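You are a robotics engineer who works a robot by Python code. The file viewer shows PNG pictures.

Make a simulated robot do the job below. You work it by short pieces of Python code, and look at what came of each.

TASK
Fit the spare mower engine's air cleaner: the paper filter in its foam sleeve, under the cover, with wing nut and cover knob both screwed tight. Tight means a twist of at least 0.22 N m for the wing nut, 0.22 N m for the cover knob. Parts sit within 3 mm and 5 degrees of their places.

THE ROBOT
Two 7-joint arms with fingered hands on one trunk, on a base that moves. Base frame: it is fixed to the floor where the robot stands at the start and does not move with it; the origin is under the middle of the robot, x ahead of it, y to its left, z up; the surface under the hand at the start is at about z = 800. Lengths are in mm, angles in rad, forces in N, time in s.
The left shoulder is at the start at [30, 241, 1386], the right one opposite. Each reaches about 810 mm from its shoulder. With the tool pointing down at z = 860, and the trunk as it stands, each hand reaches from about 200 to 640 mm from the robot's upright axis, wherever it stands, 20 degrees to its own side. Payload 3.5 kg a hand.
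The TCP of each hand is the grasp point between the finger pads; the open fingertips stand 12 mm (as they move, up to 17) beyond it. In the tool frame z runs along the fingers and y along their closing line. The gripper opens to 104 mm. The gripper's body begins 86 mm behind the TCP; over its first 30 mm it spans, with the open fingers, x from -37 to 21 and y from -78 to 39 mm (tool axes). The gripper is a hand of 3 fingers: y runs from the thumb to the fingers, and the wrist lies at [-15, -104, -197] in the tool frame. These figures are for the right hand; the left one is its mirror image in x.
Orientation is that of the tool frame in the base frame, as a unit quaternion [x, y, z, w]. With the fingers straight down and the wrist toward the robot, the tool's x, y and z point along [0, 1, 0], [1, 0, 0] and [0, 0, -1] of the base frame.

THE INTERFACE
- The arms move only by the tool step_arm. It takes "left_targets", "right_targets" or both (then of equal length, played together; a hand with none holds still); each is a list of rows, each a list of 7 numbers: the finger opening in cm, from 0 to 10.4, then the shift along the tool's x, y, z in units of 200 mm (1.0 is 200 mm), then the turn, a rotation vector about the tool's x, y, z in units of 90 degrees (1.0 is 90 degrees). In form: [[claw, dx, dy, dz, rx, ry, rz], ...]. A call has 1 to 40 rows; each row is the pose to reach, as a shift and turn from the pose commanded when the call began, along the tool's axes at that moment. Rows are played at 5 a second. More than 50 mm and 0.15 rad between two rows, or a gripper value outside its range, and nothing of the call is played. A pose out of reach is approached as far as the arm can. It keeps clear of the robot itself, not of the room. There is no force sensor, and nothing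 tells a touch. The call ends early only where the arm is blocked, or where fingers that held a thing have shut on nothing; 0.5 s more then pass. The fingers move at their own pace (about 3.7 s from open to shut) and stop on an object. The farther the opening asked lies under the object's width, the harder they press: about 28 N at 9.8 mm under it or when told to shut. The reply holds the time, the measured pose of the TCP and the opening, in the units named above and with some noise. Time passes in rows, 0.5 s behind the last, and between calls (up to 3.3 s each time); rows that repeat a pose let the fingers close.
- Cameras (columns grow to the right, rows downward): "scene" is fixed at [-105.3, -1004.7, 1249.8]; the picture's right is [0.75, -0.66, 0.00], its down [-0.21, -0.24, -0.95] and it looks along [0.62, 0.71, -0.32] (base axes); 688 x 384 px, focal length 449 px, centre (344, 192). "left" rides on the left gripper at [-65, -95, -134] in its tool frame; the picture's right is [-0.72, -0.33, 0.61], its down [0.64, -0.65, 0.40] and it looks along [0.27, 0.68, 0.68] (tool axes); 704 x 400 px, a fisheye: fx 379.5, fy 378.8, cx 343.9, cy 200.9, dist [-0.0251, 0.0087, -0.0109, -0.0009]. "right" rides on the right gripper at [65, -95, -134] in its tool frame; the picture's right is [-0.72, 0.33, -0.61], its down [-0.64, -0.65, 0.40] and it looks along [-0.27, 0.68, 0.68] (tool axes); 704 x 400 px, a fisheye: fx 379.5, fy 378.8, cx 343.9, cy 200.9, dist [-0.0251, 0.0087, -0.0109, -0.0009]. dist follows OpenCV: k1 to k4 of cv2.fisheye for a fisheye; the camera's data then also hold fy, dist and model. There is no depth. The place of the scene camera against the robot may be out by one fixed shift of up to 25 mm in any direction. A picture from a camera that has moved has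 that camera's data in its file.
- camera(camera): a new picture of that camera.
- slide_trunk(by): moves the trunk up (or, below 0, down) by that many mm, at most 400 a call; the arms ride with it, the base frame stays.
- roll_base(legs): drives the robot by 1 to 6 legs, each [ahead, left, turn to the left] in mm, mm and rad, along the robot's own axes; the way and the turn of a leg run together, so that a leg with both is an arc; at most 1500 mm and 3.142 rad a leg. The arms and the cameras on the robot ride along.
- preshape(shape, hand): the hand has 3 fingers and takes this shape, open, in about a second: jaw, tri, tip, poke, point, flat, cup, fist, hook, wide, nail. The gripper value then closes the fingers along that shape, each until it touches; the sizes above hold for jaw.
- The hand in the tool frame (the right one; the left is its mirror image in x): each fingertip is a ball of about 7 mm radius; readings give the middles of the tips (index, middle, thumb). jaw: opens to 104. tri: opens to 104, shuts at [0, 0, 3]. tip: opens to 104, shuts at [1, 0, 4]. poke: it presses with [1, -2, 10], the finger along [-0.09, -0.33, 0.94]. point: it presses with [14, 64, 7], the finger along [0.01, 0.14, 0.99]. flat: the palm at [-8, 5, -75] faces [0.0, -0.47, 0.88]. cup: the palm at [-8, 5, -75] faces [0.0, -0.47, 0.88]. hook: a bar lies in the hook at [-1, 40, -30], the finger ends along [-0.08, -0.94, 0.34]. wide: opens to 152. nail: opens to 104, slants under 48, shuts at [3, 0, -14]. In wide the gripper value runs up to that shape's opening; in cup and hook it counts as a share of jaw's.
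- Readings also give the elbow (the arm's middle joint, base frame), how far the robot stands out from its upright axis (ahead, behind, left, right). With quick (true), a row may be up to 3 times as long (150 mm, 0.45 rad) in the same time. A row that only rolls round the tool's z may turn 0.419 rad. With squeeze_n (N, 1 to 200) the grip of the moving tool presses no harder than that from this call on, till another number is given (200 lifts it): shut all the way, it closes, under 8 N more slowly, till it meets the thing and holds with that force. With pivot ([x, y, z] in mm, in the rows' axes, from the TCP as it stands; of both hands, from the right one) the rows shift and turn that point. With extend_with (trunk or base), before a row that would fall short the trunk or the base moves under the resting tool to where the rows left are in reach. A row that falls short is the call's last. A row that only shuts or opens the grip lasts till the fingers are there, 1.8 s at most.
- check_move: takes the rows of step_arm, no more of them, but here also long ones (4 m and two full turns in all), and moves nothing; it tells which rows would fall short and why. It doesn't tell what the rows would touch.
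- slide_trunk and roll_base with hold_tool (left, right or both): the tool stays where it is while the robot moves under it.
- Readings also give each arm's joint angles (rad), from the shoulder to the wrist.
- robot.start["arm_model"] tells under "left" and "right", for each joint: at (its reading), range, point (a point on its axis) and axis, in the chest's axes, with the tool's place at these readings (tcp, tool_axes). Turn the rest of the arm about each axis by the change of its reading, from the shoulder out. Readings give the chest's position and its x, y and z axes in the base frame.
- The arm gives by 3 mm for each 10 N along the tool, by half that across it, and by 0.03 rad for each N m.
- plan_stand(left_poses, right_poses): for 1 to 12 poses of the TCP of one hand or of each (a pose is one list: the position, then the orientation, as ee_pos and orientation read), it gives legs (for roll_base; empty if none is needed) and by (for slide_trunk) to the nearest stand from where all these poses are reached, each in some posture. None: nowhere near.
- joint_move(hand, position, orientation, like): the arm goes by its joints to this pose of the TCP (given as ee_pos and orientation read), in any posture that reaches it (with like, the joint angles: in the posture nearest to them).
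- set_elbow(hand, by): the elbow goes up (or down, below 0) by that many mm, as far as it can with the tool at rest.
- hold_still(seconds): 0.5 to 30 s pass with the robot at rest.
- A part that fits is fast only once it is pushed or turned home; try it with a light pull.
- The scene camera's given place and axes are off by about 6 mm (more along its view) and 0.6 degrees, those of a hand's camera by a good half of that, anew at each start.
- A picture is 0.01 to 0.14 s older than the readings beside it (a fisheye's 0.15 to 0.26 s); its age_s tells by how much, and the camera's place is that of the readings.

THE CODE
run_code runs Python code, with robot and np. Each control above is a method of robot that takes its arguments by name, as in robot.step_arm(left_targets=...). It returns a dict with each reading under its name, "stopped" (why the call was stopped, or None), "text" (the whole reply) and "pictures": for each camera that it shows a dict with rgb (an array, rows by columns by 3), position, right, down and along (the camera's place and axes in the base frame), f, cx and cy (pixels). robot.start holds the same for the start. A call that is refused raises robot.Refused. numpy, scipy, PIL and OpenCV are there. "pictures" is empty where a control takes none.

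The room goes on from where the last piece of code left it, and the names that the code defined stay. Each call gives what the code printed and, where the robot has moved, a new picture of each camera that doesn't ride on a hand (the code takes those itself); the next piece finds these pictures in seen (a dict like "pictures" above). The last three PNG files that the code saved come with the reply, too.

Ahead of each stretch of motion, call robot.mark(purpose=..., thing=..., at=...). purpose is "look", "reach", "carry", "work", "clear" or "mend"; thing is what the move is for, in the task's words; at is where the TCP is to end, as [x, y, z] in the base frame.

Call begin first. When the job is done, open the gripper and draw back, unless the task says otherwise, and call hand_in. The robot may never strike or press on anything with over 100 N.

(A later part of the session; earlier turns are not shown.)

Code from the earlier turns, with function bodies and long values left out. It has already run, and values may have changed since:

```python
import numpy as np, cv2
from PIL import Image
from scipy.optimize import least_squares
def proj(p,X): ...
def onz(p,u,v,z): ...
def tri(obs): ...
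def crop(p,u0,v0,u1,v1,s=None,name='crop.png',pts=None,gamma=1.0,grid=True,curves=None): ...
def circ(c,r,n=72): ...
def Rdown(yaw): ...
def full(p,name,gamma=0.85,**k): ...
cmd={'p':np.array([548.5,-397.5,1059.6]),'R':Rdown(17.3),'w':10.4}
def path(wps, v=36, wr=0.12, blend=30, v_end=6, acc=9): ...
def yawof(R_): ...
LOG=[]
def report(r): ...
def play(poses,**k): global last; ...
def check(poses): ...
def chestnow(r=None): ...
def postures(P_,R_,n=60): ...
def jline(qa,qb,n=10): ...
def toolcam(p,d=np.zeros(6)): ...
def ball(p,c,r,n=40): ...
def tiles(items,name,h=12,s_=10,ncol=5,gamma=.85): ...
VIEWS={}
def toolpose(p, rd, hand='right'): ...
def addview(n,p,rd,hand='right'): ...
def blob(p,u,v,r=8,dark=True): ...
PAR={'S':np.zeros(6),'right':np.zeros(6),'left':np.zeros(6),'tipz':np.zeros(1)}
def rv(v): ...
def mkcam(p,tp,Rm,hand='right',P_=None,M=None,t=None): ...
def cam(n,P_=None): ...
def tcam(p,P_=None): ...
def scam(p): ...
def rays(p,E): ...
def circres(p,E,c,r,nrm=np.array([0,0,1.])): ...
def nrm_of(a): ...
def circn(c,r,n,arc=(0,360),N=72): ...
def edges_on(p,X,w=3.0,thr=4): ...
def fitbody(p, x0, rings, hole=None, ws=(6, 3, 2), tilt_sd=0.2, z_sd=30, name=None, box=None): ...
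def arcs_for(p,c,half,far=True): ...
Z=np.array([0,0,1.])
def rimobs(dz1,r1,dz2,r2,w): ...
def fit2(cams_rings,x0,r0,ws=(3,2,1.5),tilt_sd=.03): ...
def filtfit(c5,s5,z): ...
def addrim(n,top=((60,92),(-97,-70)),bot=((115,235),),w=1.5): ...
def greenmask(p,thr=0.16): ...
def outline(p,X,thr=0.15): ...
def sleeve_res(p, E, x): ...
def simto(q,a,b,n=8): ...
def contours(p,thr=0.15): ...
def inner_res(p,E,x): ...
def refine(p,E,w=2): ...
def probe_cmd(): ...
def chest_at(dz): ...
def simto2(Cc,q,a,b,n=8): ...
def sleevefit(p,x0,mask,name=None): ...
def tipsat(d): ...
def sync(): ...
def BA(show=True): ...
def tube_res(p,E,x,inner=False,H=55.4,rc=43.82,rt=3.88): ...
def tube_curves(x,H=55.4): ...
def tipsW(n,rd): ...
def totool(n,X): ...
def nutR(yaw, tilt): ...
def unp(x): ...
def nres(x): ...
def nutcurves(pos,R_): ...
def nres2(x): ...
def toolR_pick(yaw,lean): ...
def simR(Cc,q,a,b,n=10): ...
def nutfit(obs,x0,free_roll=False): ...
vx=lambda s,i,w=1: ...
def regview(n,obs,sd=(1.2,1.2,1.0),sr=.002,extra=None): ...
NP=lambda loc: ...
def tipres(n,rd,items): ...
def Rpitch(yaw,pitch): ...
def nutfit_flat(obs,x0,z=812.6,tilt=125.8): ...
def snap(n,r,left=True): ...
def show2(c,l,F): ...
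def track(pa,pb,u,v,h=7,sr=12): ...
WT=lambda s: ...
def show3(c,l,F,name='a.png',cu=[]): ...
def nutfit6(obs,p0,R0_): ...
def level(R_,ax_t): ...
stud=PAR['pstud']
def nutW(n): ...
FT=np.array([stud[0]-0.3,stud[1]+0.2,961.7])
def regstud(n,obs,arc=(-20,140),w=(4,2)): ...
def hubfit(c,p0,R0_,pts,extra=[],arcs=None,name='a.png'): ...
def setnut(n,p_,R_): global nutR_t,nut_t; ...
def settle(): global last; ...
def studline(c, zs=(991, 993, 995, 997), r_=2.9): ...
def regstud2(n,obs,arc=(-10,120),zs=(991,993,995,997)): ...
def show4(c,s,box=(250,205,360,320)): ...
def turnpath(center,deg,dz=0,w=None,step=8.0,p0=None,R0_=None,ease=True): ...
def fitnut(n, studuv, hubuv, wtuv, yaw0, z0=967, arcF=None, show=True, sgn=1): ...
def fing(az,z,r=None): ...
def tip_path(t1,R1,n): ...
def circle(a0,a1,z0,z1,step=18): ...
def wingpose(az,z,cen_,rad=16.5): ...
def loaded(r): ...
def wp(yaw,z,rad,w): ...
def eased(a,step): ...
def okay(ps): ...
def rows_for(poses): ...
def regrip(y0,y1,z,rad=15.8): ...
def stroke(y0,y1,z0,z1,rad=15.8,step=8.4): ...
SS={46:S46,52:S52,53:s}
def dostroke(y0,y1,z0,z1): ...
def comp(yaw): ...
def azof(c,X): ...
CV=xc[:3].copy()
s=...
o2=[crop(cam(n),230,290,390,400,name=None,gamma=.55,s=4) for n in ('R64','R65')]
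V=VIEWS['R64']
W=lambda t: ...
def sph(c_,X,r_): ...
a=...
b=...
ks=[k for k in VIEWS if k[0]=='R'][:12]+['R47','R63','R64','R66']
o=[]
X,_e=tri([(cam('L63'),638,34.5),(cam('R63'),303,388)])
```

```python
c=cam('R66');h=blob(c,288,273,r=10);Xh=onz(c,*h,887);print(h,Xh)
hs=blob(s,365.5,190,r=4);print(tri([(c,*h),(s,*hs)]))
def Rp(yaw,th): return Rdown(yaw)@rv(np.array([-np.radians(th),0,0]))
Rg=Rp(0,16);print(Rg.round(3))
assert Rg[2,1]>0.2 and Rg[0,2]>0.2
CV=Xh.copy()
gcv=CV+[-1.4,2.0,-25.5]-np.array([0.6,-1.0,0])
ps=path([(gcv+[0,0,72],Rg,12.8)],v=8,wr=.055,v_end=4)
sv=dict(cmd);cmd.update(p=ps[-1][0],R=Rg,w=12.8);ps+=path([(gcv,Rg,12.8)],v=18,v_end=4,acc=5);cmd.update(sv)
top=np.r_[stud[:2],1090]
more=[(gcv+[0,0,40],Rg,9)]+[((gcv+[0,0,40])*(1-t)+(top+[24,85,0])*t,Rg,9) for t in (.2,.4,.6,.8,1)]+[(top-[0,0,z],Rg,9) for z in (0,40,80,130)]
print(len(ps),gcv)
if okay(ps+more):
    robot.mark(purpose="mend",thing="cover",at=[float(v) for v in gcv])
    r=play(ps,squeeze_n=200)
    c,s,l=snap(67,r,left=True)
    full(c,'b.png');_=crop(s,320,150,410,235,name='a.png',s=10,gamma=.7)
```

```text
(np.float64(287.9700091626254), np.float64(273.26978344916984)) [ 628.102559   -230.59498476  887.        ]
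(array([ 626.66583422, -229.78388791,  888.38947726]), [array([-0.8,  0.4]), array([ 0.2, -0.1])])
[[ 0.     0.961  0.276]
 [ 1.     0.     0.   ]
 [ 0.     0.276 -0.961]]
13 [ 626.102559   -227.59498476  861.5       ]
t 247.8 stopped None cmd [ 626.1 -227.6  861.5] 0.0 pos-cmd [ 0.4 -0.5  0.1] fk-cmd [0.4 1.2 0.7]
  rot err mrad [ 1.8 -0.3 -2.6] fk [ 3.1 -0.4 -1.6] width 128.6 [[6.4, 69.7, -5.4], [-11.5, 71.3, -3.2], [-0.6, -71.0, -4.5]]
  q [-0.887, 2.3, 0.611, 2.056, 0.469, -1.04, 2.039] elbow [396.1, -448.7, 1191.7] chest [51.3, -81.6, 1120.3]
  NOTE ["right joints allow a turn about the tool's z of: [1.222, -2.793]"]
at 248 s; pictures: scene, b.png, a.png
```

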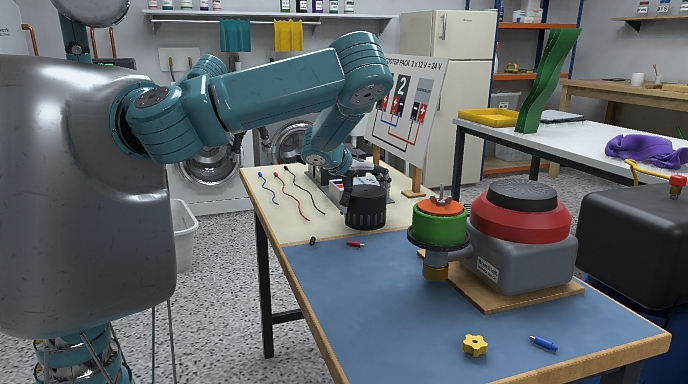

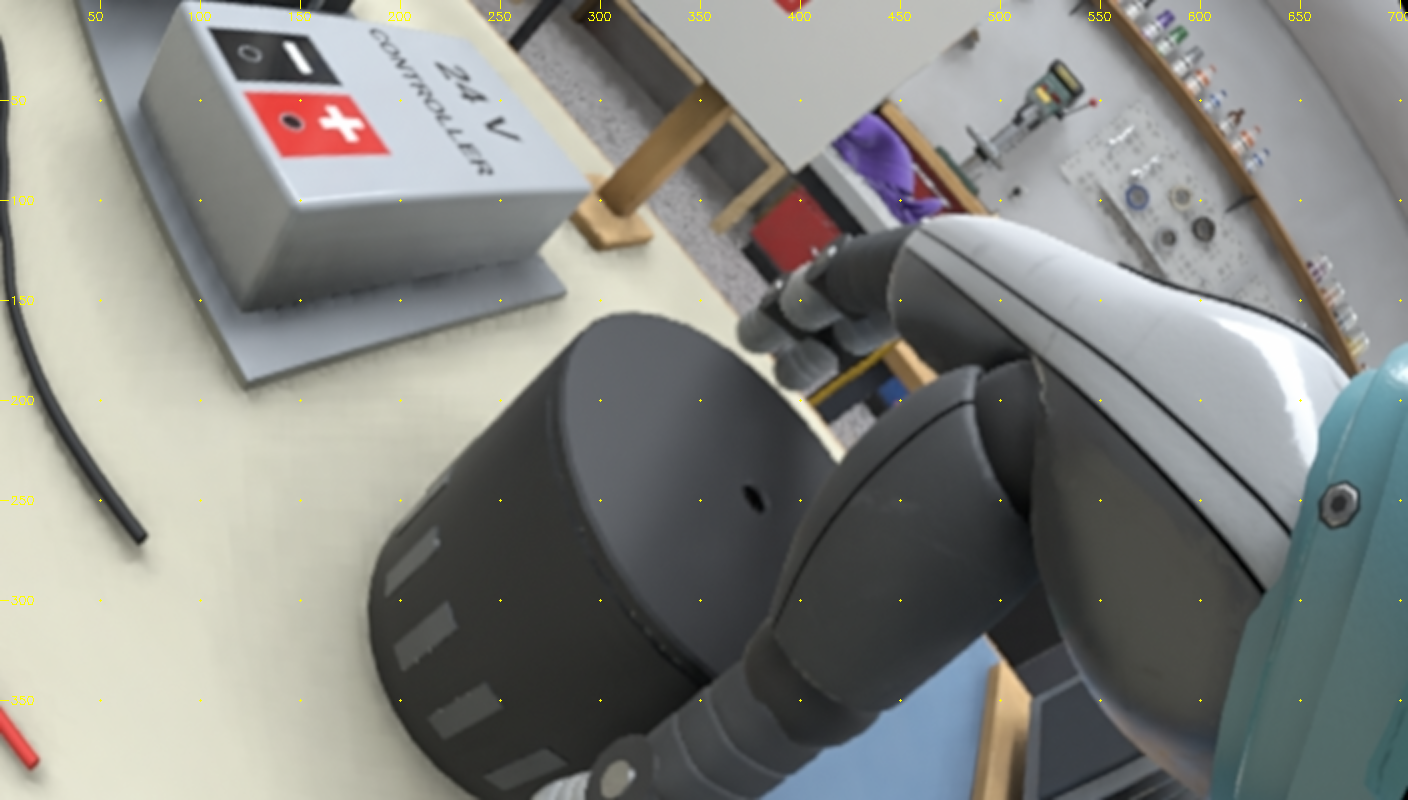

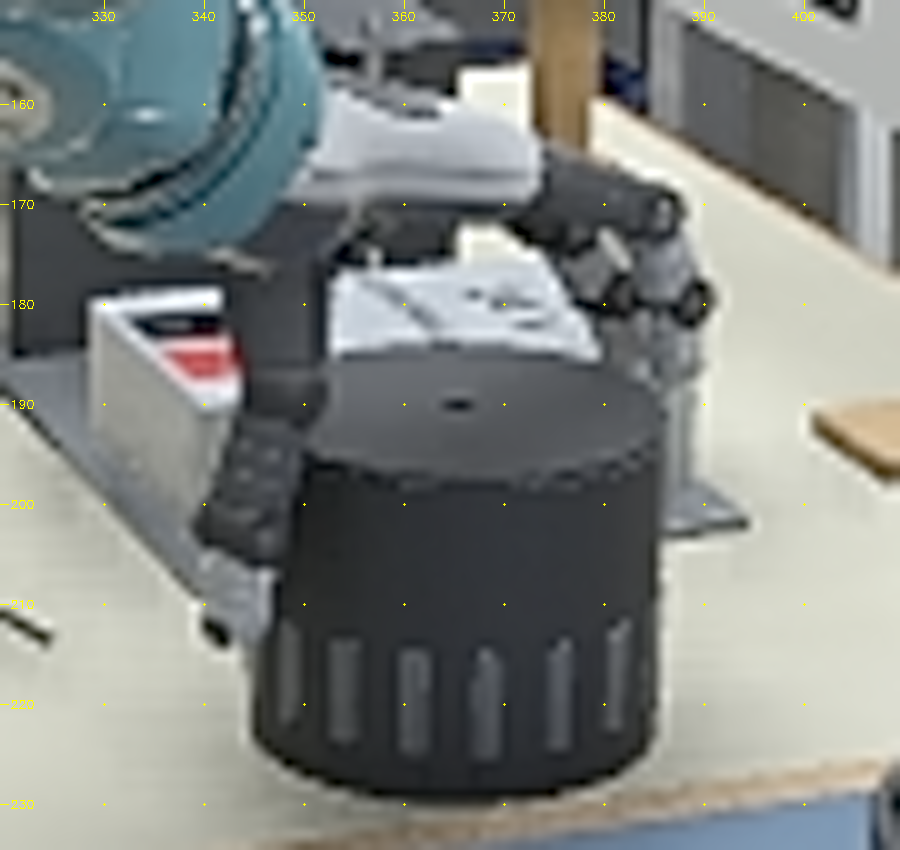

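```python
h=blob(c,377,249,r=12);print(h)
RINGS=[(0,51.0,(-20,170)),(-86.2,50.8,(95,170))]
ref67=fitbody(c,np.r_[CV,0,0],RINGS,hole=h);print('in tool',totool('R67',ref67[:3]).round(1))
g2=gcv+[0,0,-0.7]
r=play([(g2,Rg,10.8),(g2,Rg,7.0),(g2,Rg,7.0),(g2,Rg,7.0)],squeeze_n=26)
c,s,l=snap(68,r,left=True)
h=blob(c,*h,r=12);print(h)
x68=fitbody(c,ref67,RINGS,hole=h);print('in tool',totool('R68',x68[:3]).round(1))
robot.mark(purpose="carry",thing="cover",at=[float(stud[0]-2),float(stud[1]+3),965.0])
r=play(path([(g2+[0,0,12],Rg,7.0)],v=8,v_end=3,acc=4))
c,s,l=snap(69,r,left=True)
h=blob(c,*h,r=12);print(h)
x69=fitbody(c,x68+[0,0,11,0,0],RINGS,hole=h,name='a.png');print('in tool',totool('R69',x69[:3]).round(1))
_=crop(s,320,150,410,235,name='b.png',s=8,gamma=.7)
o=[crop(cam(n),560,0,700,130,name=None,gamma=.55,s=4) for n in ('L68','L69')];Image.fromarray(np.hstack(o)).save('c.png')
```

```text
(np.float64(376.67963563378106), np.float64(248.94742936544696))
fit [ 626.11 -230.31  885.71] tilt deg [ 0.03 -0.15] med res 0.17 [40, 18]
in tool [ -2.2   6.  -23.7]
t 249.8 stopped None cmd [ 626.1 -227.6  860.8] 0.0 pos-cmd [-0.1 -0.2  0.8] fk-cmd [0.3 0.8 1.9]
  rot err mrad [4.2 2.5 0.6] fk [ 1.6  2.9 -1.8] width 98.7 [[6.5, 60.2, 1.8], [-11.4, 57.1, 4.2], [-0.5, -57.8, 1.8]]
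  q [-0.885, 2.3, 0.611, 2.054, 0.476, -1.037, 2.033] elbow [396.1, -448.7, 1191.7] chest [51.0, -81.6, 1120.4]
  NOTE ["right joints allow a turn about the tool's z of: [1.222, -2.793]"]
(np.float64(385.141741516966), np.float64(247.77206836327343))
fit [ 624.86 -230.77  889.5 ] tilt deg [-0.99  0.33] med res 0.17 [39, 18]
in tool [ -3.    5.7 -27.1]
t 250.8 stopped None cmd [ 626.1 -227.6  872.8] 0.0 pos-cmd [-0.2 -1.5  0.6] fk-cmd [ 0.2 -0.4  0.2]
  rot err mrad [ 1.8 -0.3 -2.6] fk [ 2.1 -1.  -2.4] width 99.0 [[6.4, 61.0, 0.5], [-11.0, 57.6, 3.6], [-0.5, -57.0, 2.1]]
  q [-0.852, 2.288, 0.609, 2.07, 0.497, -1.04, 2.012] elbow [392.3, -455.5, 1198.6] chest [51.3, -81.6, 1120.3]
  NOTE ["right joints allow a turn about the tool's z of: [1.396, -2.967]"]
(np.float64(384.8927343937336), np.float64(247.01074054831753))
fit [ 624.56 -231.59  900.63] tilt deg [-1.04  0.63] med res 0.26 [38, 18]
in tool [ -3.    6.4 -26.6]
at 251 s; pictures: scene, a.png, b.png, c.png
```

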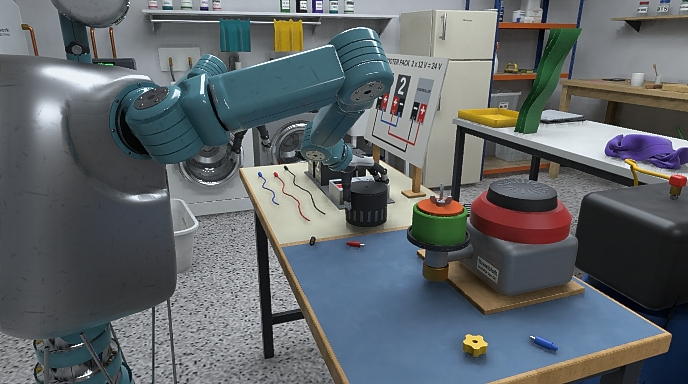

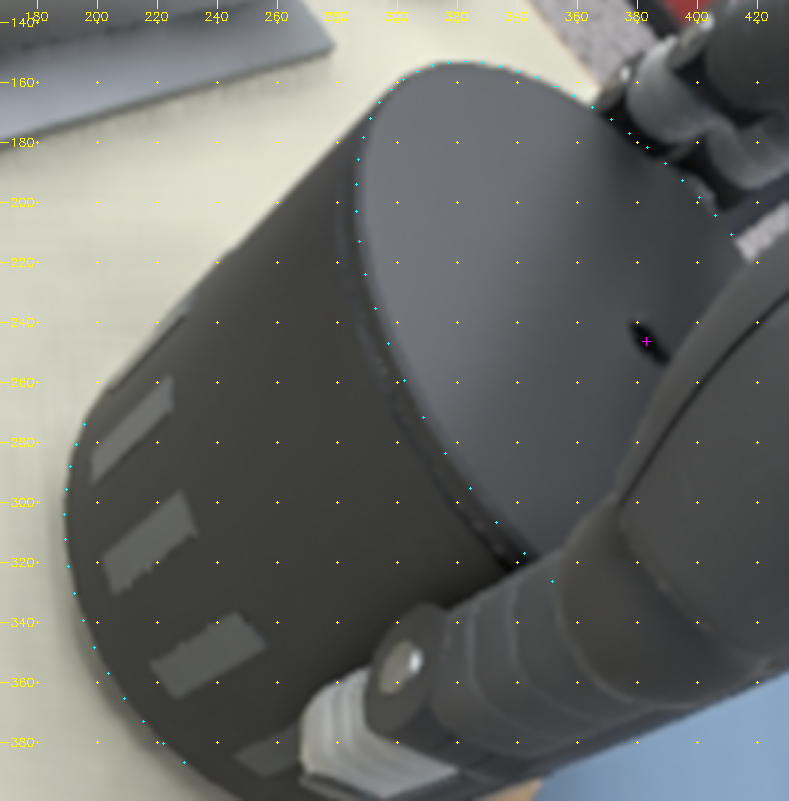

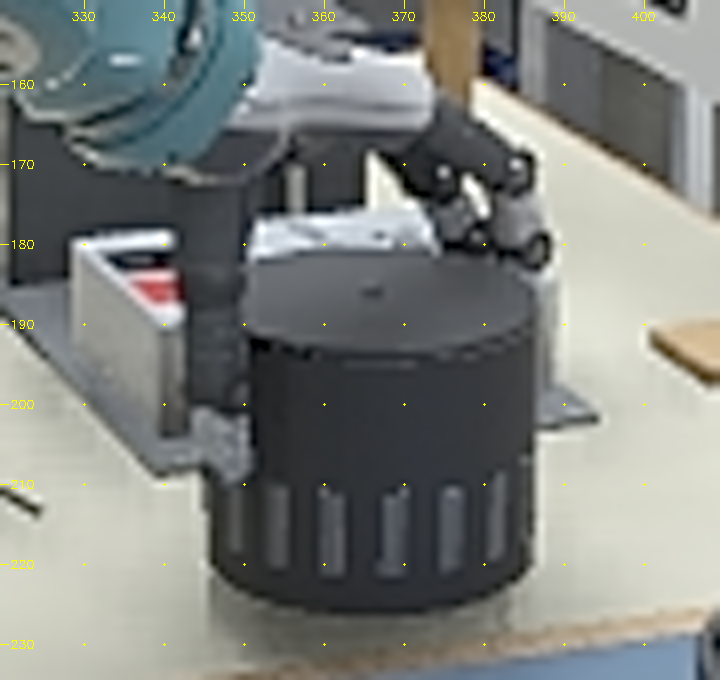

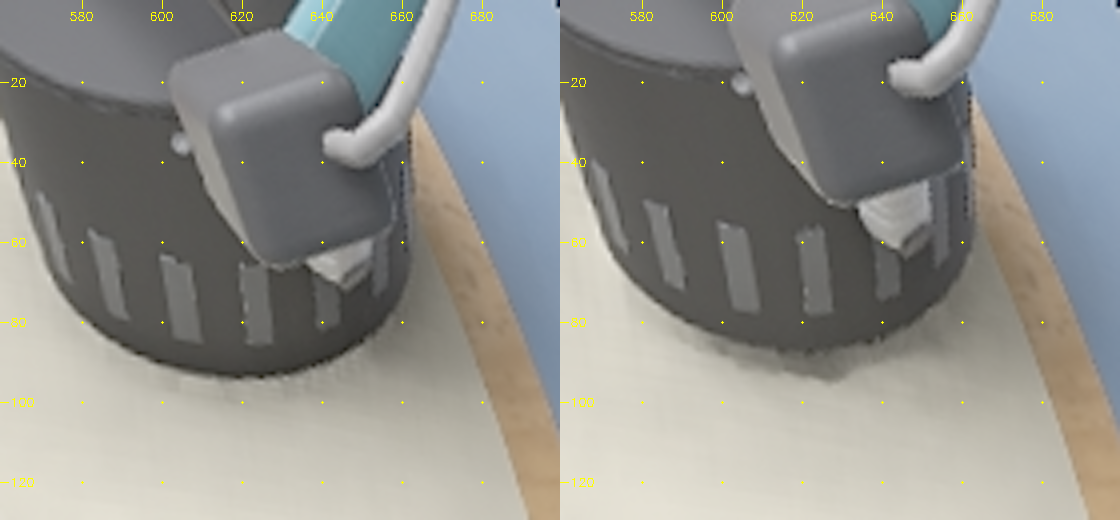

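```python
h69=np.array(h)
r=play(path([(cmd['p']+[-22,-65,18],Rg,7.0)],v=20,v_end=4,acc=4))
c,s,l=snap(70,r,left=False)
h=np.array(blob(c,*h69,r=12));print(h-h69)
x70=fitbody(c,x69+[-22,-65,18,0,0],RINGS,hole=h,name='a.png');print('in tool',totool('R70',x70[:3]).round(1))
if not r['stopped'] and np.linalg.norm(h-h69)<1.0:
    V=VIEWS['R70'];cv_t=totool('R70',x70[:3]);ax_t=V['R'].T@nrm_of(x70[3:]-ref67[3:])
    Rl=level(Rg,ax_t);T=np.r_[(stud-Rl@cv_t)[:2]-[0.7,-0.9],0];print(T,(Rl@cv_t))
    ps=path([(cmd['p']+[-25,-70,150],Rl,7.0),(T+[30,90,1082],Rl,7.0),(T+[0,0,1082],Rl,7.0),(T+[0,0,1030],Rl,7.0)],v=24,blend=25,v_end=3,acc=3)
    print(len(ps));print(np.array([p for p,_,_ in ps]).round())
    if okay(ps):
        r=play(ps);r=settle()
        c,s,l=snap(71,r,left=False)
        full(c,'b.png');_=crop(s,390,95,500,260,name='a.png',s=6,gamma=.7)
```

```text
t 252.4 stopped None cmd [ 604.1 -292.6  890.8] 0.0 pos-cmd [-2.6  1.1 -1.1] fk-cmd [-0.8  1.4 -0.2]
  rot err mrad [ 4.2 -0.3  0.6] fk [ 3.3 -2.1 -1.8] width 99.0 [[5.7, 60.7, 0.6], [-11.0, 57.6, 3.6], [-0.5, -58.5, 2.4]]
  q [-0.648, 2.019, 0.466, 2.204, 0.457, -1.004, 1.838] elbow [339.8, -523.3, 1193.2] chest [51.2, -81.8, 1120.3]
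  NOTE ["right joints allow a turn about the tool's z of: [1.745, -6.283]"]
[-0.8897217   0.55809053]
fit [ 601.37 -295.62  916.94] tilt deg [-0.37  0.13] med res 0.19 [38, 18]
in tool [ -3.6   6.9 -26.4]
at 252 s; pictures: scene, a.png
```

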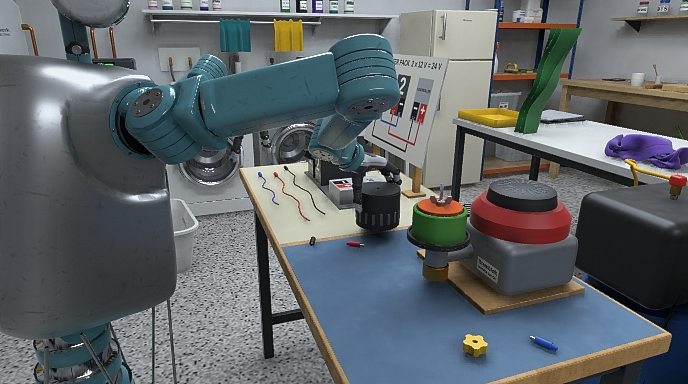

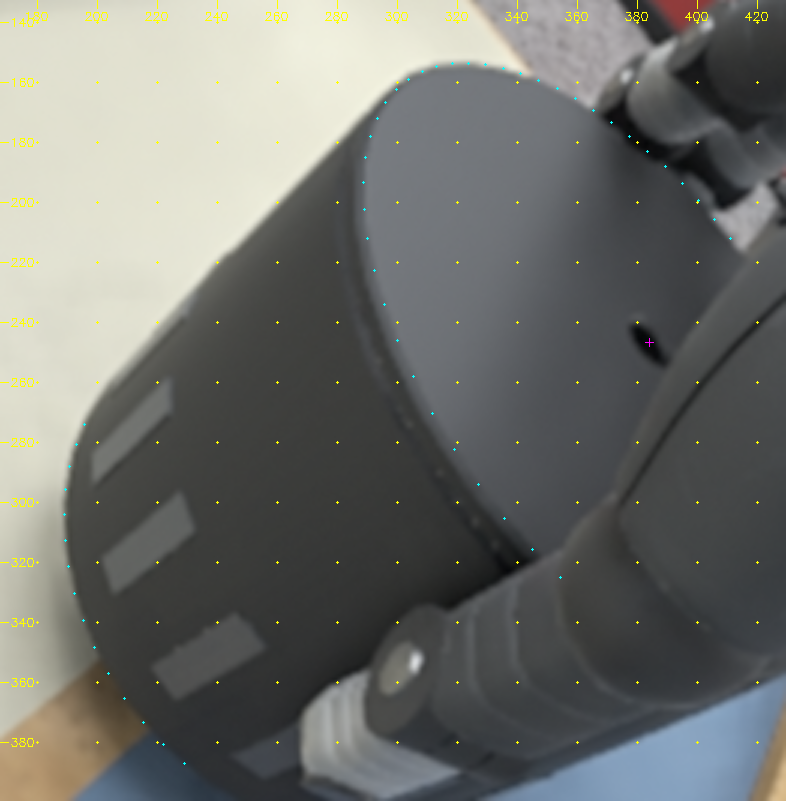

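```python
def shift(pa,pb,u,v,hw=12):
    A=pa['rgb'].mean(2).astype(np.float32);B=pb['rgb'].mean(2).astype(np.float32)
    yy,xx=np.mgrid[v-hw:v+hw+1,u-hw:u+hw+1].astype(np.float32);a=A[v-hw:v+hw+1,u-hw:u+hw+1];a=(a-a.mean())/a.std()
    from scipy.ndimage import map_coordinates
    def f(d):
        b=map_coordinates(B.astype(float),[yy+d[1],xx+d[0]],order=3);return ((b-b.mean())/b.std()-a).ravel()
    return least_squares(f,[0.05,0.05],diff_step=.2).x.round(2)
for a,b in [('R68','R69'),('R69','R70')]:
    print(a,b,[shift(cam(a),cam(b),*k).tolist() for k in [(217,313,16),(236,354,16),(381,245,7),(290,240,8)]])
print('R64 R65',[shift(cam('R64'),cam('R65'),*k).tolist() for k in [(212,318,12),(228,348,12),(361,265,10)]])
```

```text
R68 R69 [[-0.03, -1.46], [-0.66, -1.72], [-0.96, -1.14], [-1.81, -5.99]]
R69 R70 [[-0.17, 0.32], [-0.01, 0.34], [-0.1, 0.58], [-0.13, -0.52]]
R64 R65 [[0.78, 1.69], [0.89, 0.89], [-0.68, 1.27]]
at 252 s; pictures: none, as the robot has not moved
```

```python
V=VIEWS['R70'];cv_t=np.array([-3.3,6.6,-26.5]);ax_t=V['R'].T@nrm_of(np.radians([-0.75,0.45]))
Rl=level(Rg,ax_t);T=np.r_[(stud-Rl@cv_t)[:2]-[0.7,-0.9],0];print(T,(Rl@cv_t))
ps=path([(cmd['p']+[-25,-70,150],Rl,7.0),(T+[30,90,1082],Rl,7.0),(T+[0,0,1082],Rl,7.0),(T+[0,0,1030],Rl,7.0)],v=24,blend=25,v_end=3,acc=3)
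print(len(ps));print(np.array([p for p,_,_ in ps]).round()[8:])
if okay(ps):
    r=play(ps);r=settle()
    c,s,l=snap(71,r,left=False);SS[71]=s
    full(c,'b.png');_=crop(s,390,95,500,260,name='a.png',s=6,gamma=.7)
```

```text
[ 521.92952804 -530.92096373    0.        ] [-0.63740047 -3.62467523 27.26087765]
24
[[ 584. -349. 1011.]
 [ 580. -359. 1031.]
 [ 575. -374. 1046.]
 [ 569. -393. 1057.]
 [ 562. -413. 1067.]
 [ 555. -432. 1076.]
 [ 548. -453. 1081.]
 [ 541. -475. 1082.]
 [ 533. -497. 1082.]
 [ 527. -516. 1081.]
 [ 523. -526. 1074.]
 [ 522. -530. 1063.]
 [ 522. -531. 1051.]
 [ 522. -531. 1041.]
 [ 522. -531. 1034.]
 [ 522. -531. 1030.]]
t 257.5 stopped None cmd [ 521.9 -530.9 1030. ] -0.2 pos-cmd [-0.3  0.1  1. ] fk-cmd [1.1 0.6 0.9]
  rot err mrad [-0.5 -5.   0.1] fk [-1.6 -6.1  0.1] width 99.0 [[5.7, 60.7, 0.6], [-11.0, 57.6, 3.6], [-0.5, -58.5, 2.4]]
  q [0.161, 0.923, 1.045, 2.093, 1.019, -1.728, 0.099] elbow [222.2, -545.0, 953.7] chest [51.3, -81.7, 1120.5]
  NOTE ["right joints allow a turn about the tool's z of: [1.222, -3.142]"]
t 258.0 stopped None cmd [ 521.9 -530.9 1030. ] -0.2 pos-cmd [-0.2  0.1  1.2] fk-cmd [0.9 0.1 0.9]
  rot err mrad [-3.3 -5.  -0.2] fk [-2.2 -3.7 -0.9] width 99.0 [[5.7, 60.7, 0.6], [-11.0, 57.6, 3.6], [-0.5, -58.5, 2.4]]
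  q [0.161, 0.925, 1.045, 2.091, 1.019, -1.73, 0.099] elbow [222.2, -545.0, 953.7] chest [51.3, -81.7, 1120.5]
at 258 s; pictures: scene, b.png, a.png
```

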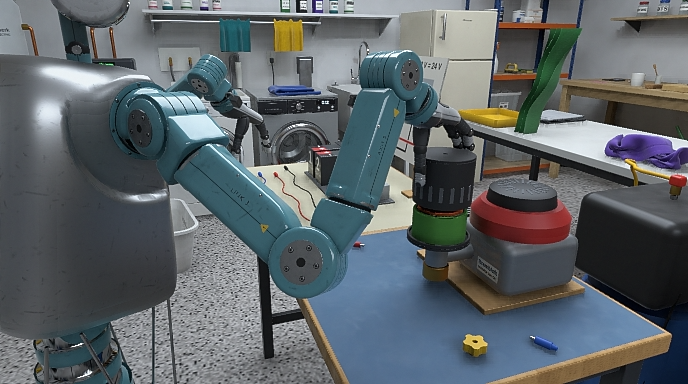

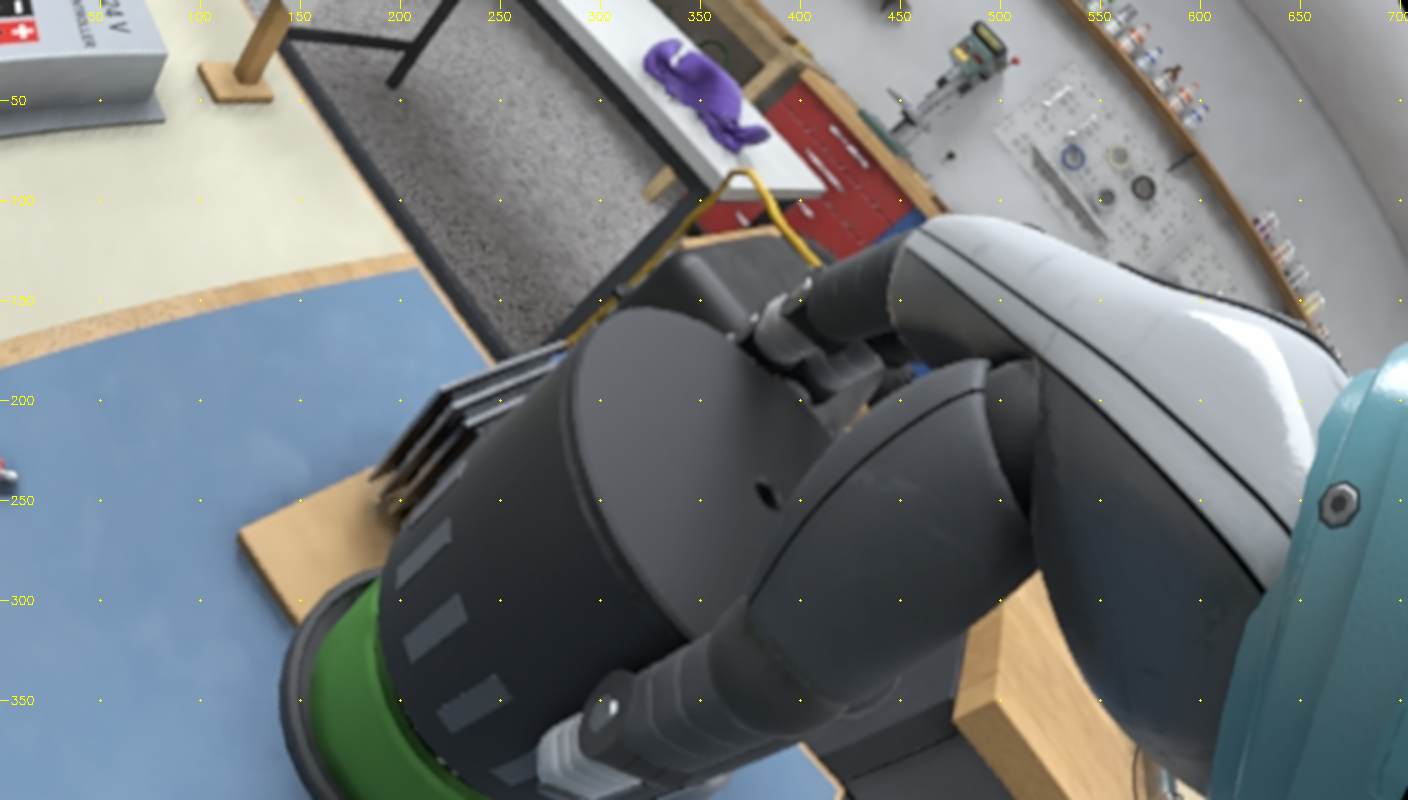

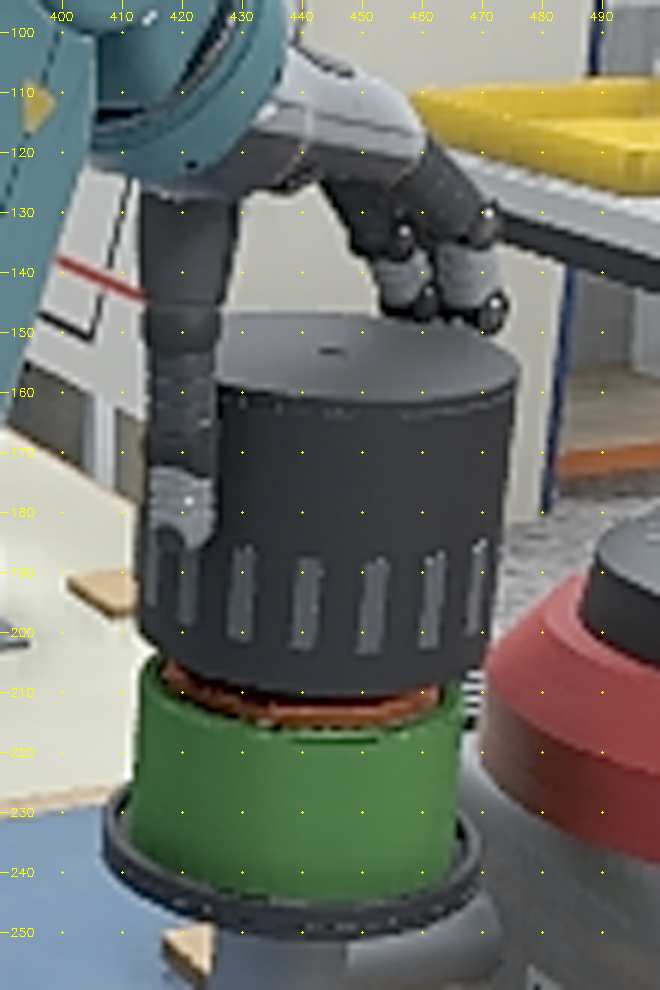

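```python
print([shift(cam('R70'),cam('R71'),*k).tolist() for k in [(217,313,16),(236,354,16),(381,245,7)]])
print({k:PAR[k].round(1) for k in PAR if k[0]=='p'})
ax0=np.r_[stud[:2],0]
def overlay(p_,xc_=None):
    cu=[circ(ax0+[0,0,907.5],57,90),circ(ax0+[0,0,902],57,90),circ(ax0+[0,0,905],47.5,90),circ(ax0+[0,0,955],47.5,90),circ(FT,39.8,60)]
    if xc_ is not None:
        n_=nrm_of(xc_[3:5]);cu+=[circn(xc_[:3],51,n_,(0,360),90),circn(xc_[:3]-86.2*n_,51,n_,(0,360),90)]
    return [proj(p_,k) for k in cu]
a=crop(cam('R44'),130,190,290,400,name=None,s=4,gamma=.7,curves=overlay(cam('R44')),pts=proj(cam('R44'),PAR['pboard']))
b=crop(cam('R71'),100,190,260,400,name=None,s=4,gamma=.7,curves=overlay(cam('R71')),pts=proj(cam('R71'),PAR['pboard']))
Image.fromarray(np.hstack([a,b])).save('a.png')
V=VIEWS['R71'];x0=np.r_[V['tp']+V['R']@cv_t,0,0];print(x0)
_=crop(s,400,140,485,255,name='b.png',s=9,gamma=.6,curves=overlay(s,x0),pts=proj(s,x0[:3]))
```

```text
[[0.37, -0.11], [-0.37, 0.48], [-0.43, 0.44]]
{'pcover': array([ 608.2, -213. ,  887.7]), 'pwing': array([ 492.4, -138.9,  809.7]), 'pbw': array([ 575.6, -130.8,  806.3]), 'prw': array([ 517.8, -141.1,  806.9]), 'pboard': array([ 589.5, -432.6,  812.2]), 'pfilter': array([ 402.9, -457.6,  861.4]), 'pstud': array([ 522. , -535.4, 1002.6]), 'pstudb': array([ 522. , -535.4,  915.1]), 'pbluec': array([ 386.2, -213.3,  800.9]), 'predtip': array([ 526.7, -335.2,  808.7]), 'pbluef': array([ 866.1, -396.6,  802.7]), 'pwA': array([ 507. , -141. ,  818.8]), 'pwB': array([ 477.6, -136.7,  818.6]), 'pnb': array([ 492.1, -157.2,  812.2])}
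[ 521.2872746  -535.16864759 1058.1256481     0.            0.        ]
at 258 s; pictures: a.png, b.png
```

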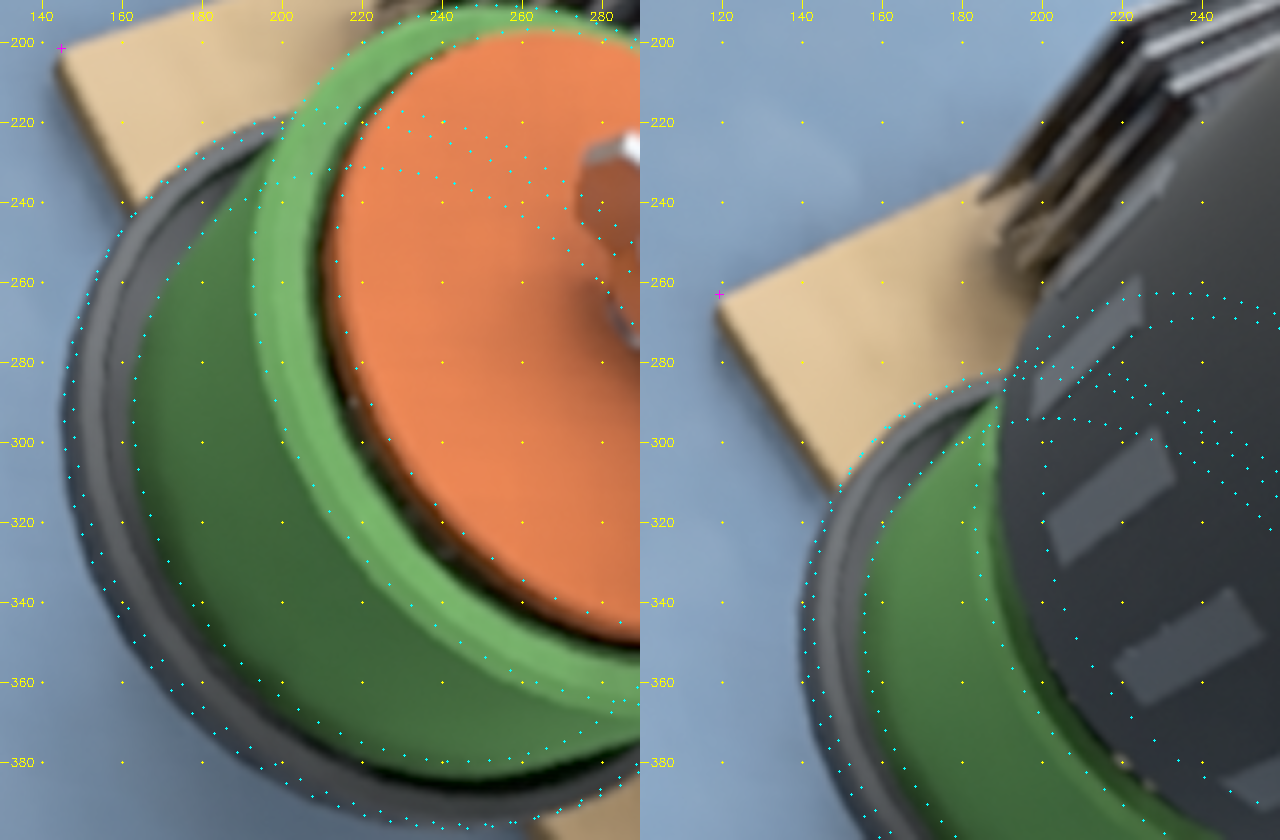

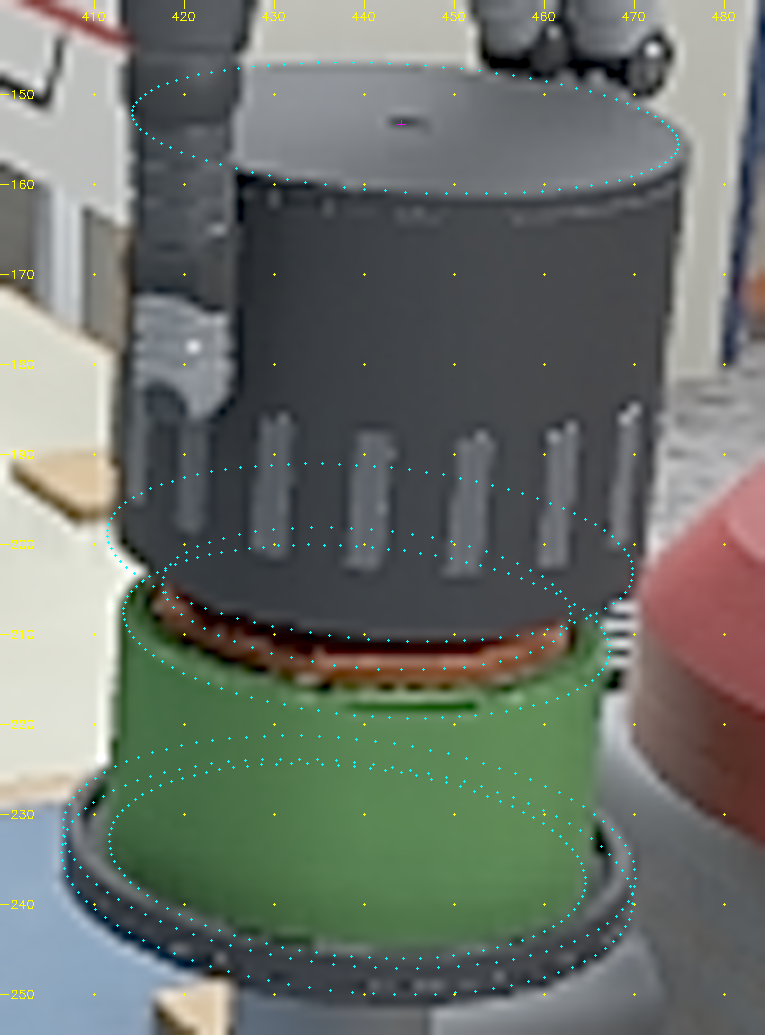

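```python
def sil(p_,top,n_,r_,hs,side):
    out=[]
    for h_ in hs:
        C_=top+h_*n_;d=p_['position']-C_;d=d-(d@n_)*n_;D=np.linalg.norm(d);d/=D;t=np.cross(n_,d);a=r_/D
        out.append(C_+r_*(a*d+side*np.sqrt(1-a*a)*t))
    return np.array(out)
def lineres(p_,E,X):
    uv=proj(p_,X);out=[]
    for e in E:
        i=min(np.linalg.norm(uv-e,axis=1).argmin(),len(uv)-2);t=uv[i+1]-uv[i];t/=np.linalg.norm(t);out.append((e-uv[i])[0]*t[1]-(e-uv[i])[1]*t[0])
    return np.array(out)
# apparent plate / sleeve rings from earlier registered views
def ringfit(names,z,r0,arc):
    x=np.r_[stud[:2],r0]
    for w in (3,2):
        Es=[(cam(n),edges_on(cam(n),circn(np.r_[x[:2],z],x[2],Z,(azof(cam(n),stud)+arc[0],azof(cam(n),stud)+arc[1]),30),w)) for n in names]
        x=least_squares(lambda x:np.concatenate([circres(p_,E,np.r_[x[:2],z],x[2]) for p_,E in Es]),x,loss='soft_l1',f_scale=.5).x
    return x
nm=['R43','R44','R45','R46','R47','R49','R51','R53','R55']
PLR=ringfit(nm,902,57,(-55,50));SLR=ringfit(nm,905,47.5,(-55,30));print(PLR,SLR)
def coverfit(n,s_,x0,holeuv,holes):
    x=np.r_[x0[:5],51.3,51.3,86.2,np.zeros(6)]
    def C(x):
        P_=dict(PAR);P_['v'+n]=x[8:];return cam(n,P_)
    for w in (4,2.5,2):
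        c_=C(x);n_=nrm_of(x[3:5]);a=azof(c_,stud);b=azof(s_,stud);bot=x[:3]-x[7]*n_
        F=[('r',c_,0,edges_on(c_,circn(x[:3],x[5],n_,(a-150,a-80),20),w)),('r',c_,1,edges_on(c_,circn(bot,x[6],n_,(a-55,a+10),20),w)),
           ('r',s_,0,edges_on(s_,circn(x[:3],x[5],n_,(b+100,b+215),20),min(w,2))),('r',s_,1,edges_on(s_,circn(bot,x[6],n_,(b-80,b+80),30),min(w,2))),
           ('s',c_,-1,edges_on(c_,sil(c_,x[:3],n_,x[6],np.linspace(-6,-80,20),-1),w)),
           ('s',s_,1,edges_on(s_,sil(s_,x[:3],n_,x[6],np.linspace(-6,-80,20),1),2)),('s',s_,-1,edges_on(s_,sil(s_,x[:3],n_,x[6],np.linspace(-60,-84,10),-1),2))]
        Ep=edges_on(c_,circn(np.r_[PLR[:2],902],PLR[2],Z,(a-60,a+10),25),w);El=edges_on(c_,circn(np.r_[SLR[:2],905],SLR[2],Z,(a-55,a+10),25),w)
        def res(x):
            cc=C(x);n_=nrm_of(x[3:5]);bot=x[:3]-x[7]*n_;r=[x[8:11]/[1.5,1.5,1.2],x[11:]/.003,[(x[7]-86.2)/1,(x[5]-51.3)/.7,(x[6]-51.3)/.7]]
            for k,p_,i,E in F:
                if not len(E):continue
                pp=cc if p_ is c_ else s_;wt=np.sqrt(4/len(E))/(.5 if p_ is c_ else .25)
                r.append(wt*(circres(pp,E,bot if i else x[:3],x[5+i],n_) if k=='r' else lineres(pp,E,sil(pp,x[:3],n_,x[6],np.linspace(0,-86,8),i))))
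            r+= [circres(cc,Ep,np.r_[PLR[:2],902],PLR[2])*np.sqrt(4/len(Ep))/.5]
            if len(El)>5 and x0[2]>1010: r+=[circres(cc,El,np.r_[SLR[:2],905],SLR[2])*np.sqrt(3/len(El))/.5]
            r+= [(proj(cc,x[:3])[0]-holeuv)/.6,(proj(s_,x[:3])[0]-holes)/.3]
            return np.concatenate(r)
        so=least_squares(res,x,loss='soft_l1',x_scale=[1,1,1,.01,.01,1,1,1,1,1,1,.003,.003,.003]);x=so.x
    PAR['v'+n]=x[8:];n_=nrm_of(x[3:5])
    print('top-stud',(x[:2]-stud[:2]).round(2),'z',x[2].round(1),'bottom-stud',((x[:3]-x[7]*n_)-ax0).round(2),'tilt',np.degrees(x[3:5]).round(2),'r,H',x[5:8].round(2),'view',x[8:11].round(2),(x[11:]*1000).round(1),'cost',round(so.cost,1),[len(f[3]) for f in F])
    return x
x71=coverfit('R71',s,x0,(383.2,247.5),(444.8,153.1))
_=crop(cam('R71'),100,140,430,400,name='a.png',s=4,gamma=.7,curves=overlay(cam('R71'),x71),pts=proj(cam('R71'),[x71[:3],PAR['pboard']]))
_=crop(s,400,140,485,255,name='b.png',s=9,gamma=.6,curves=overlay(s,x71),pts=proj(s,x71[:3]))
```

```text
[ 522.14559357 -534.74056986   57.37646543] [ 521.02496948 -535.51181878   47.96851161]
top-stud [1.71 0.68] z 1057.1 bottom-stud [  3.4    1.49 971.62] tilt [-1.13 -0.54] r,H [51.17 52.18 85.5 ] view [1.55 0.87 0.04] [-0.1 -3.4  0.1] cost 43.6 [15, 18, 19, 26, 16, 20, 10]
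at 258 s; pictures: a.png, b.png
```

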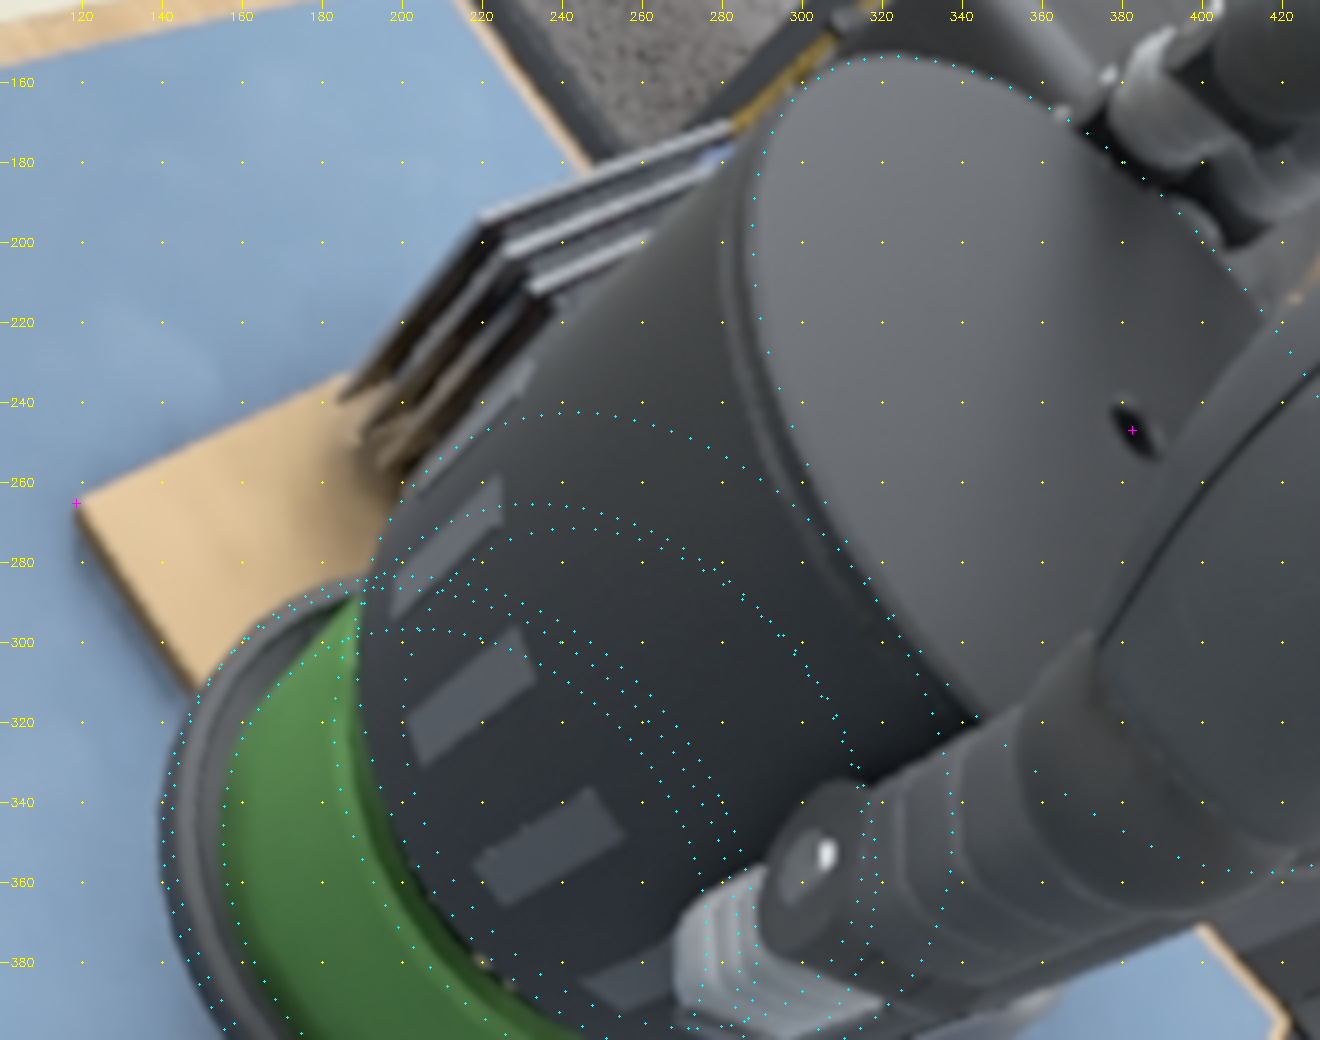

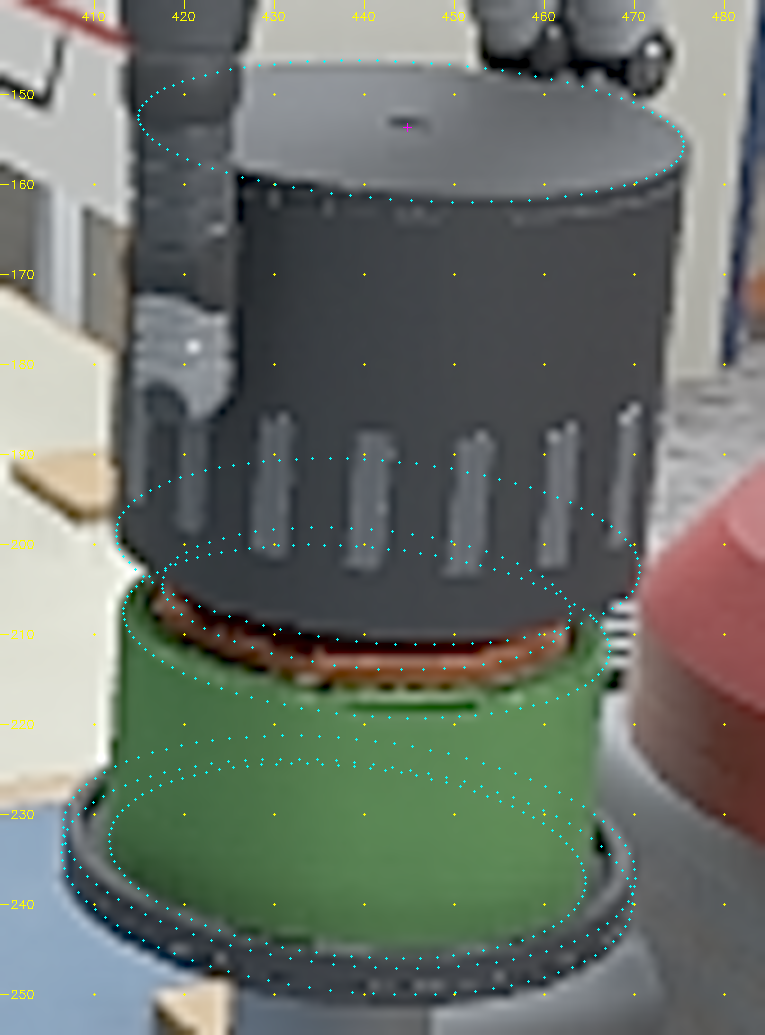

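```python
def handfeat(c_,x,w):
    n_=nrm_of(x[3:5]);a=azof(c_,x[:3]);bot=x[:3]-x[7]*n_
    return [('r',0,edges_on(c_,circn(x[:3],x[5],n_,(a-150,a-80),20),w)),('n',0,edges_on(c_,circn(x[:3],x[5],n_,(a-70,a+5),20),min(w,2.5),2)),('r',1,edges_on(c_,circn(bot,x[6],n_,(a-55,a+10),20),w)),('s',-1,edges_on(c_,sil(c_,x[:3],n_,x[6],np.linspace(-6,-42,12),-1),w))]
def handres(cc,x,F,hole):
    n_=nrm_of(x[3:5]);bot=x[:3]-x[7]*n_;r=[(proj(cc,x[:3])[0]-hole)/.4]
    for k,i,E in F:
        if len(E): r.append(np.sqrt(4/len(E))/.4*(circres(cc,E,bot if i else x[:3],x[5+i],n_) if k!='s' else lineres(cc,E,sil(cc,x[:3],n_,x[6],np.linspace(0,-86,8),i))))
    return np.concatenate(r)
# calibrate shape on table views
tv=[('R62',(268.56,299.34),0),('R63',blob(cam('R63'),361,262,r=12),0),('R66',(287.97,273.27),1),('R67',(376.7,248.95),1)]
y=np.r_[615.2,-219.5,627,-230.5,887,51.2,51.8,86.2,np.zeros(12)]
def mk(y,k): 
    j=tv[k][2];return np.r_[np.r_[y[2*j:2*j+2],y[4]]+y[8+3*k:11+3*k],0,0,y[5:8]]
for w in (4,2.5,2):
    Fs=[handfeat(cam(tv[k][0]),mk(y,k),w) for k in range(4)];cs=[cam(t[0]) for t in tv]
    so=least_squares(lambda y:np.concatenate([handres(cs[k],mk(y,k),Fs[k],tv[k][1]) for k in range(4)]+[y[8:]/1.0,[(y[4]-y[7]-800.8)/1]]),y,loss='soft_l1');y=so.x
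print(y.round(2),so.cost)
shape=y[5:8]
for n,hole in [('R67',(376.7,248.95)),('R70',(383.6,247.1)),('R71',(383.2,247.5))]:
    V=VIEWS[n];sv=PAR.get('v'+n,np.zeros(6));PAR['v'+n]=np.zeros(6);cc=cam(n);x=np.r_[V['tp']+V['R']@cv_t,0,0]
    if n=='R67': x=mk(y,3)[:5]
    for w in (4,2.5,2):
        F=handfeat(cc,np.r_[x,shape],w);so=least_squares(lambda x:handres(cc,np.r_[x,shape],F,hole),x,loss='soft_l1',x_scale=[1,1,1,.01,.01]);x=so.x
    print(n,x[:3].round(2),np.degrees(x[3:]).round(2),'tool',totool(n,x[:3]).round(2),round(so.cost,1),[len(f[2]) for f in F]);PAR['v'+n]=sv
xr=x.copy()
# view offset from plate ring, sleeve ring, landmarks
cc=cam('R71');a=azof(cc,stud)
Ep=edges_on(cc,circn(np.r_[PLR[:2],902],PLR[2],Z,(a-58,a+10),25),3);El=edges_on(cc,circn(np.r_[SLR[:2],905],SLR[2],Z,(a-55,a+10),25),3);Et=edges_on(cc,circn(np.r_[PLR[:2],907.5],PLR[2],Z,(a-108,a-82),10),3)
for n in ('R44','R51','R53','R55'):
    c_=cam(n);a_=azof(c_,stud);E=edges_on(c_,circn(np.r_[PLR[:2],907.5],PLR[2],Z,(a_-108,a_-82),10),3);print(n,'rim side res',circres(c_,E,np.r_[PLR[:2],907.5],PLR[2]).mean().round(2))
regview('R71',[(PAR['pboard'],(118.5,265))],sd=(1.5,1.5,1),sr=.002,extra=lambda c_,e:np.r_[circres(c_,Ep,np.r_[PLR[:2],902],PLR[2])*.8,circres(c_,El,np.r_[SLR[:2],905],SLR[2])*.5,circres(c_,Et,np.r_[PLR[:2],907.5],PLR[2])*1.2])
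```

```text
[ 6.1619e+02 -2.1970e+02  6.2824e+02 -2.3098e+02  8.8679e+02  5.1690e+01
  5.2170e+01  8.6210e+01 -7.4000e-01  3.2000e-01  2.8000e-01  7.4000e-01
 -3.2000e-01  8.7000e-01  4.2000e-01  2.5000e-01 -2.5000e-01 -4.2000e-01
 -2.5000e-01 -2.0200e+00] 28.341371205493715
R67 [ 627.94 -231.24  884.68] [ 0.08 -0.03] tool [ -3.11   7.44 -22.22] 5.8 [20, 17, 20, 12]
R70 [ 602.61 -296.21  915.79] [-0.96  0.59] tool [ -4.2    7.81 -24.92] 10.5 [19, 16, 20, 12]
R71 [ 524.43 -535.7  1055.37] [-0.49 -0.78] tool [ -3.86   8.88 -23.01] 26.2 [20, 16, 12, 8]
R44 rim side res 0.9
R51 rim side res 0.41
R53 rim side res 0.83
R55 rim side res 0.77
R71 corr [2.09 0.87 0.05] [-0.1 -0.2 -0.2] res [0.3 0.1]
at 258 s; pictures: none, as the robot has not moved
```

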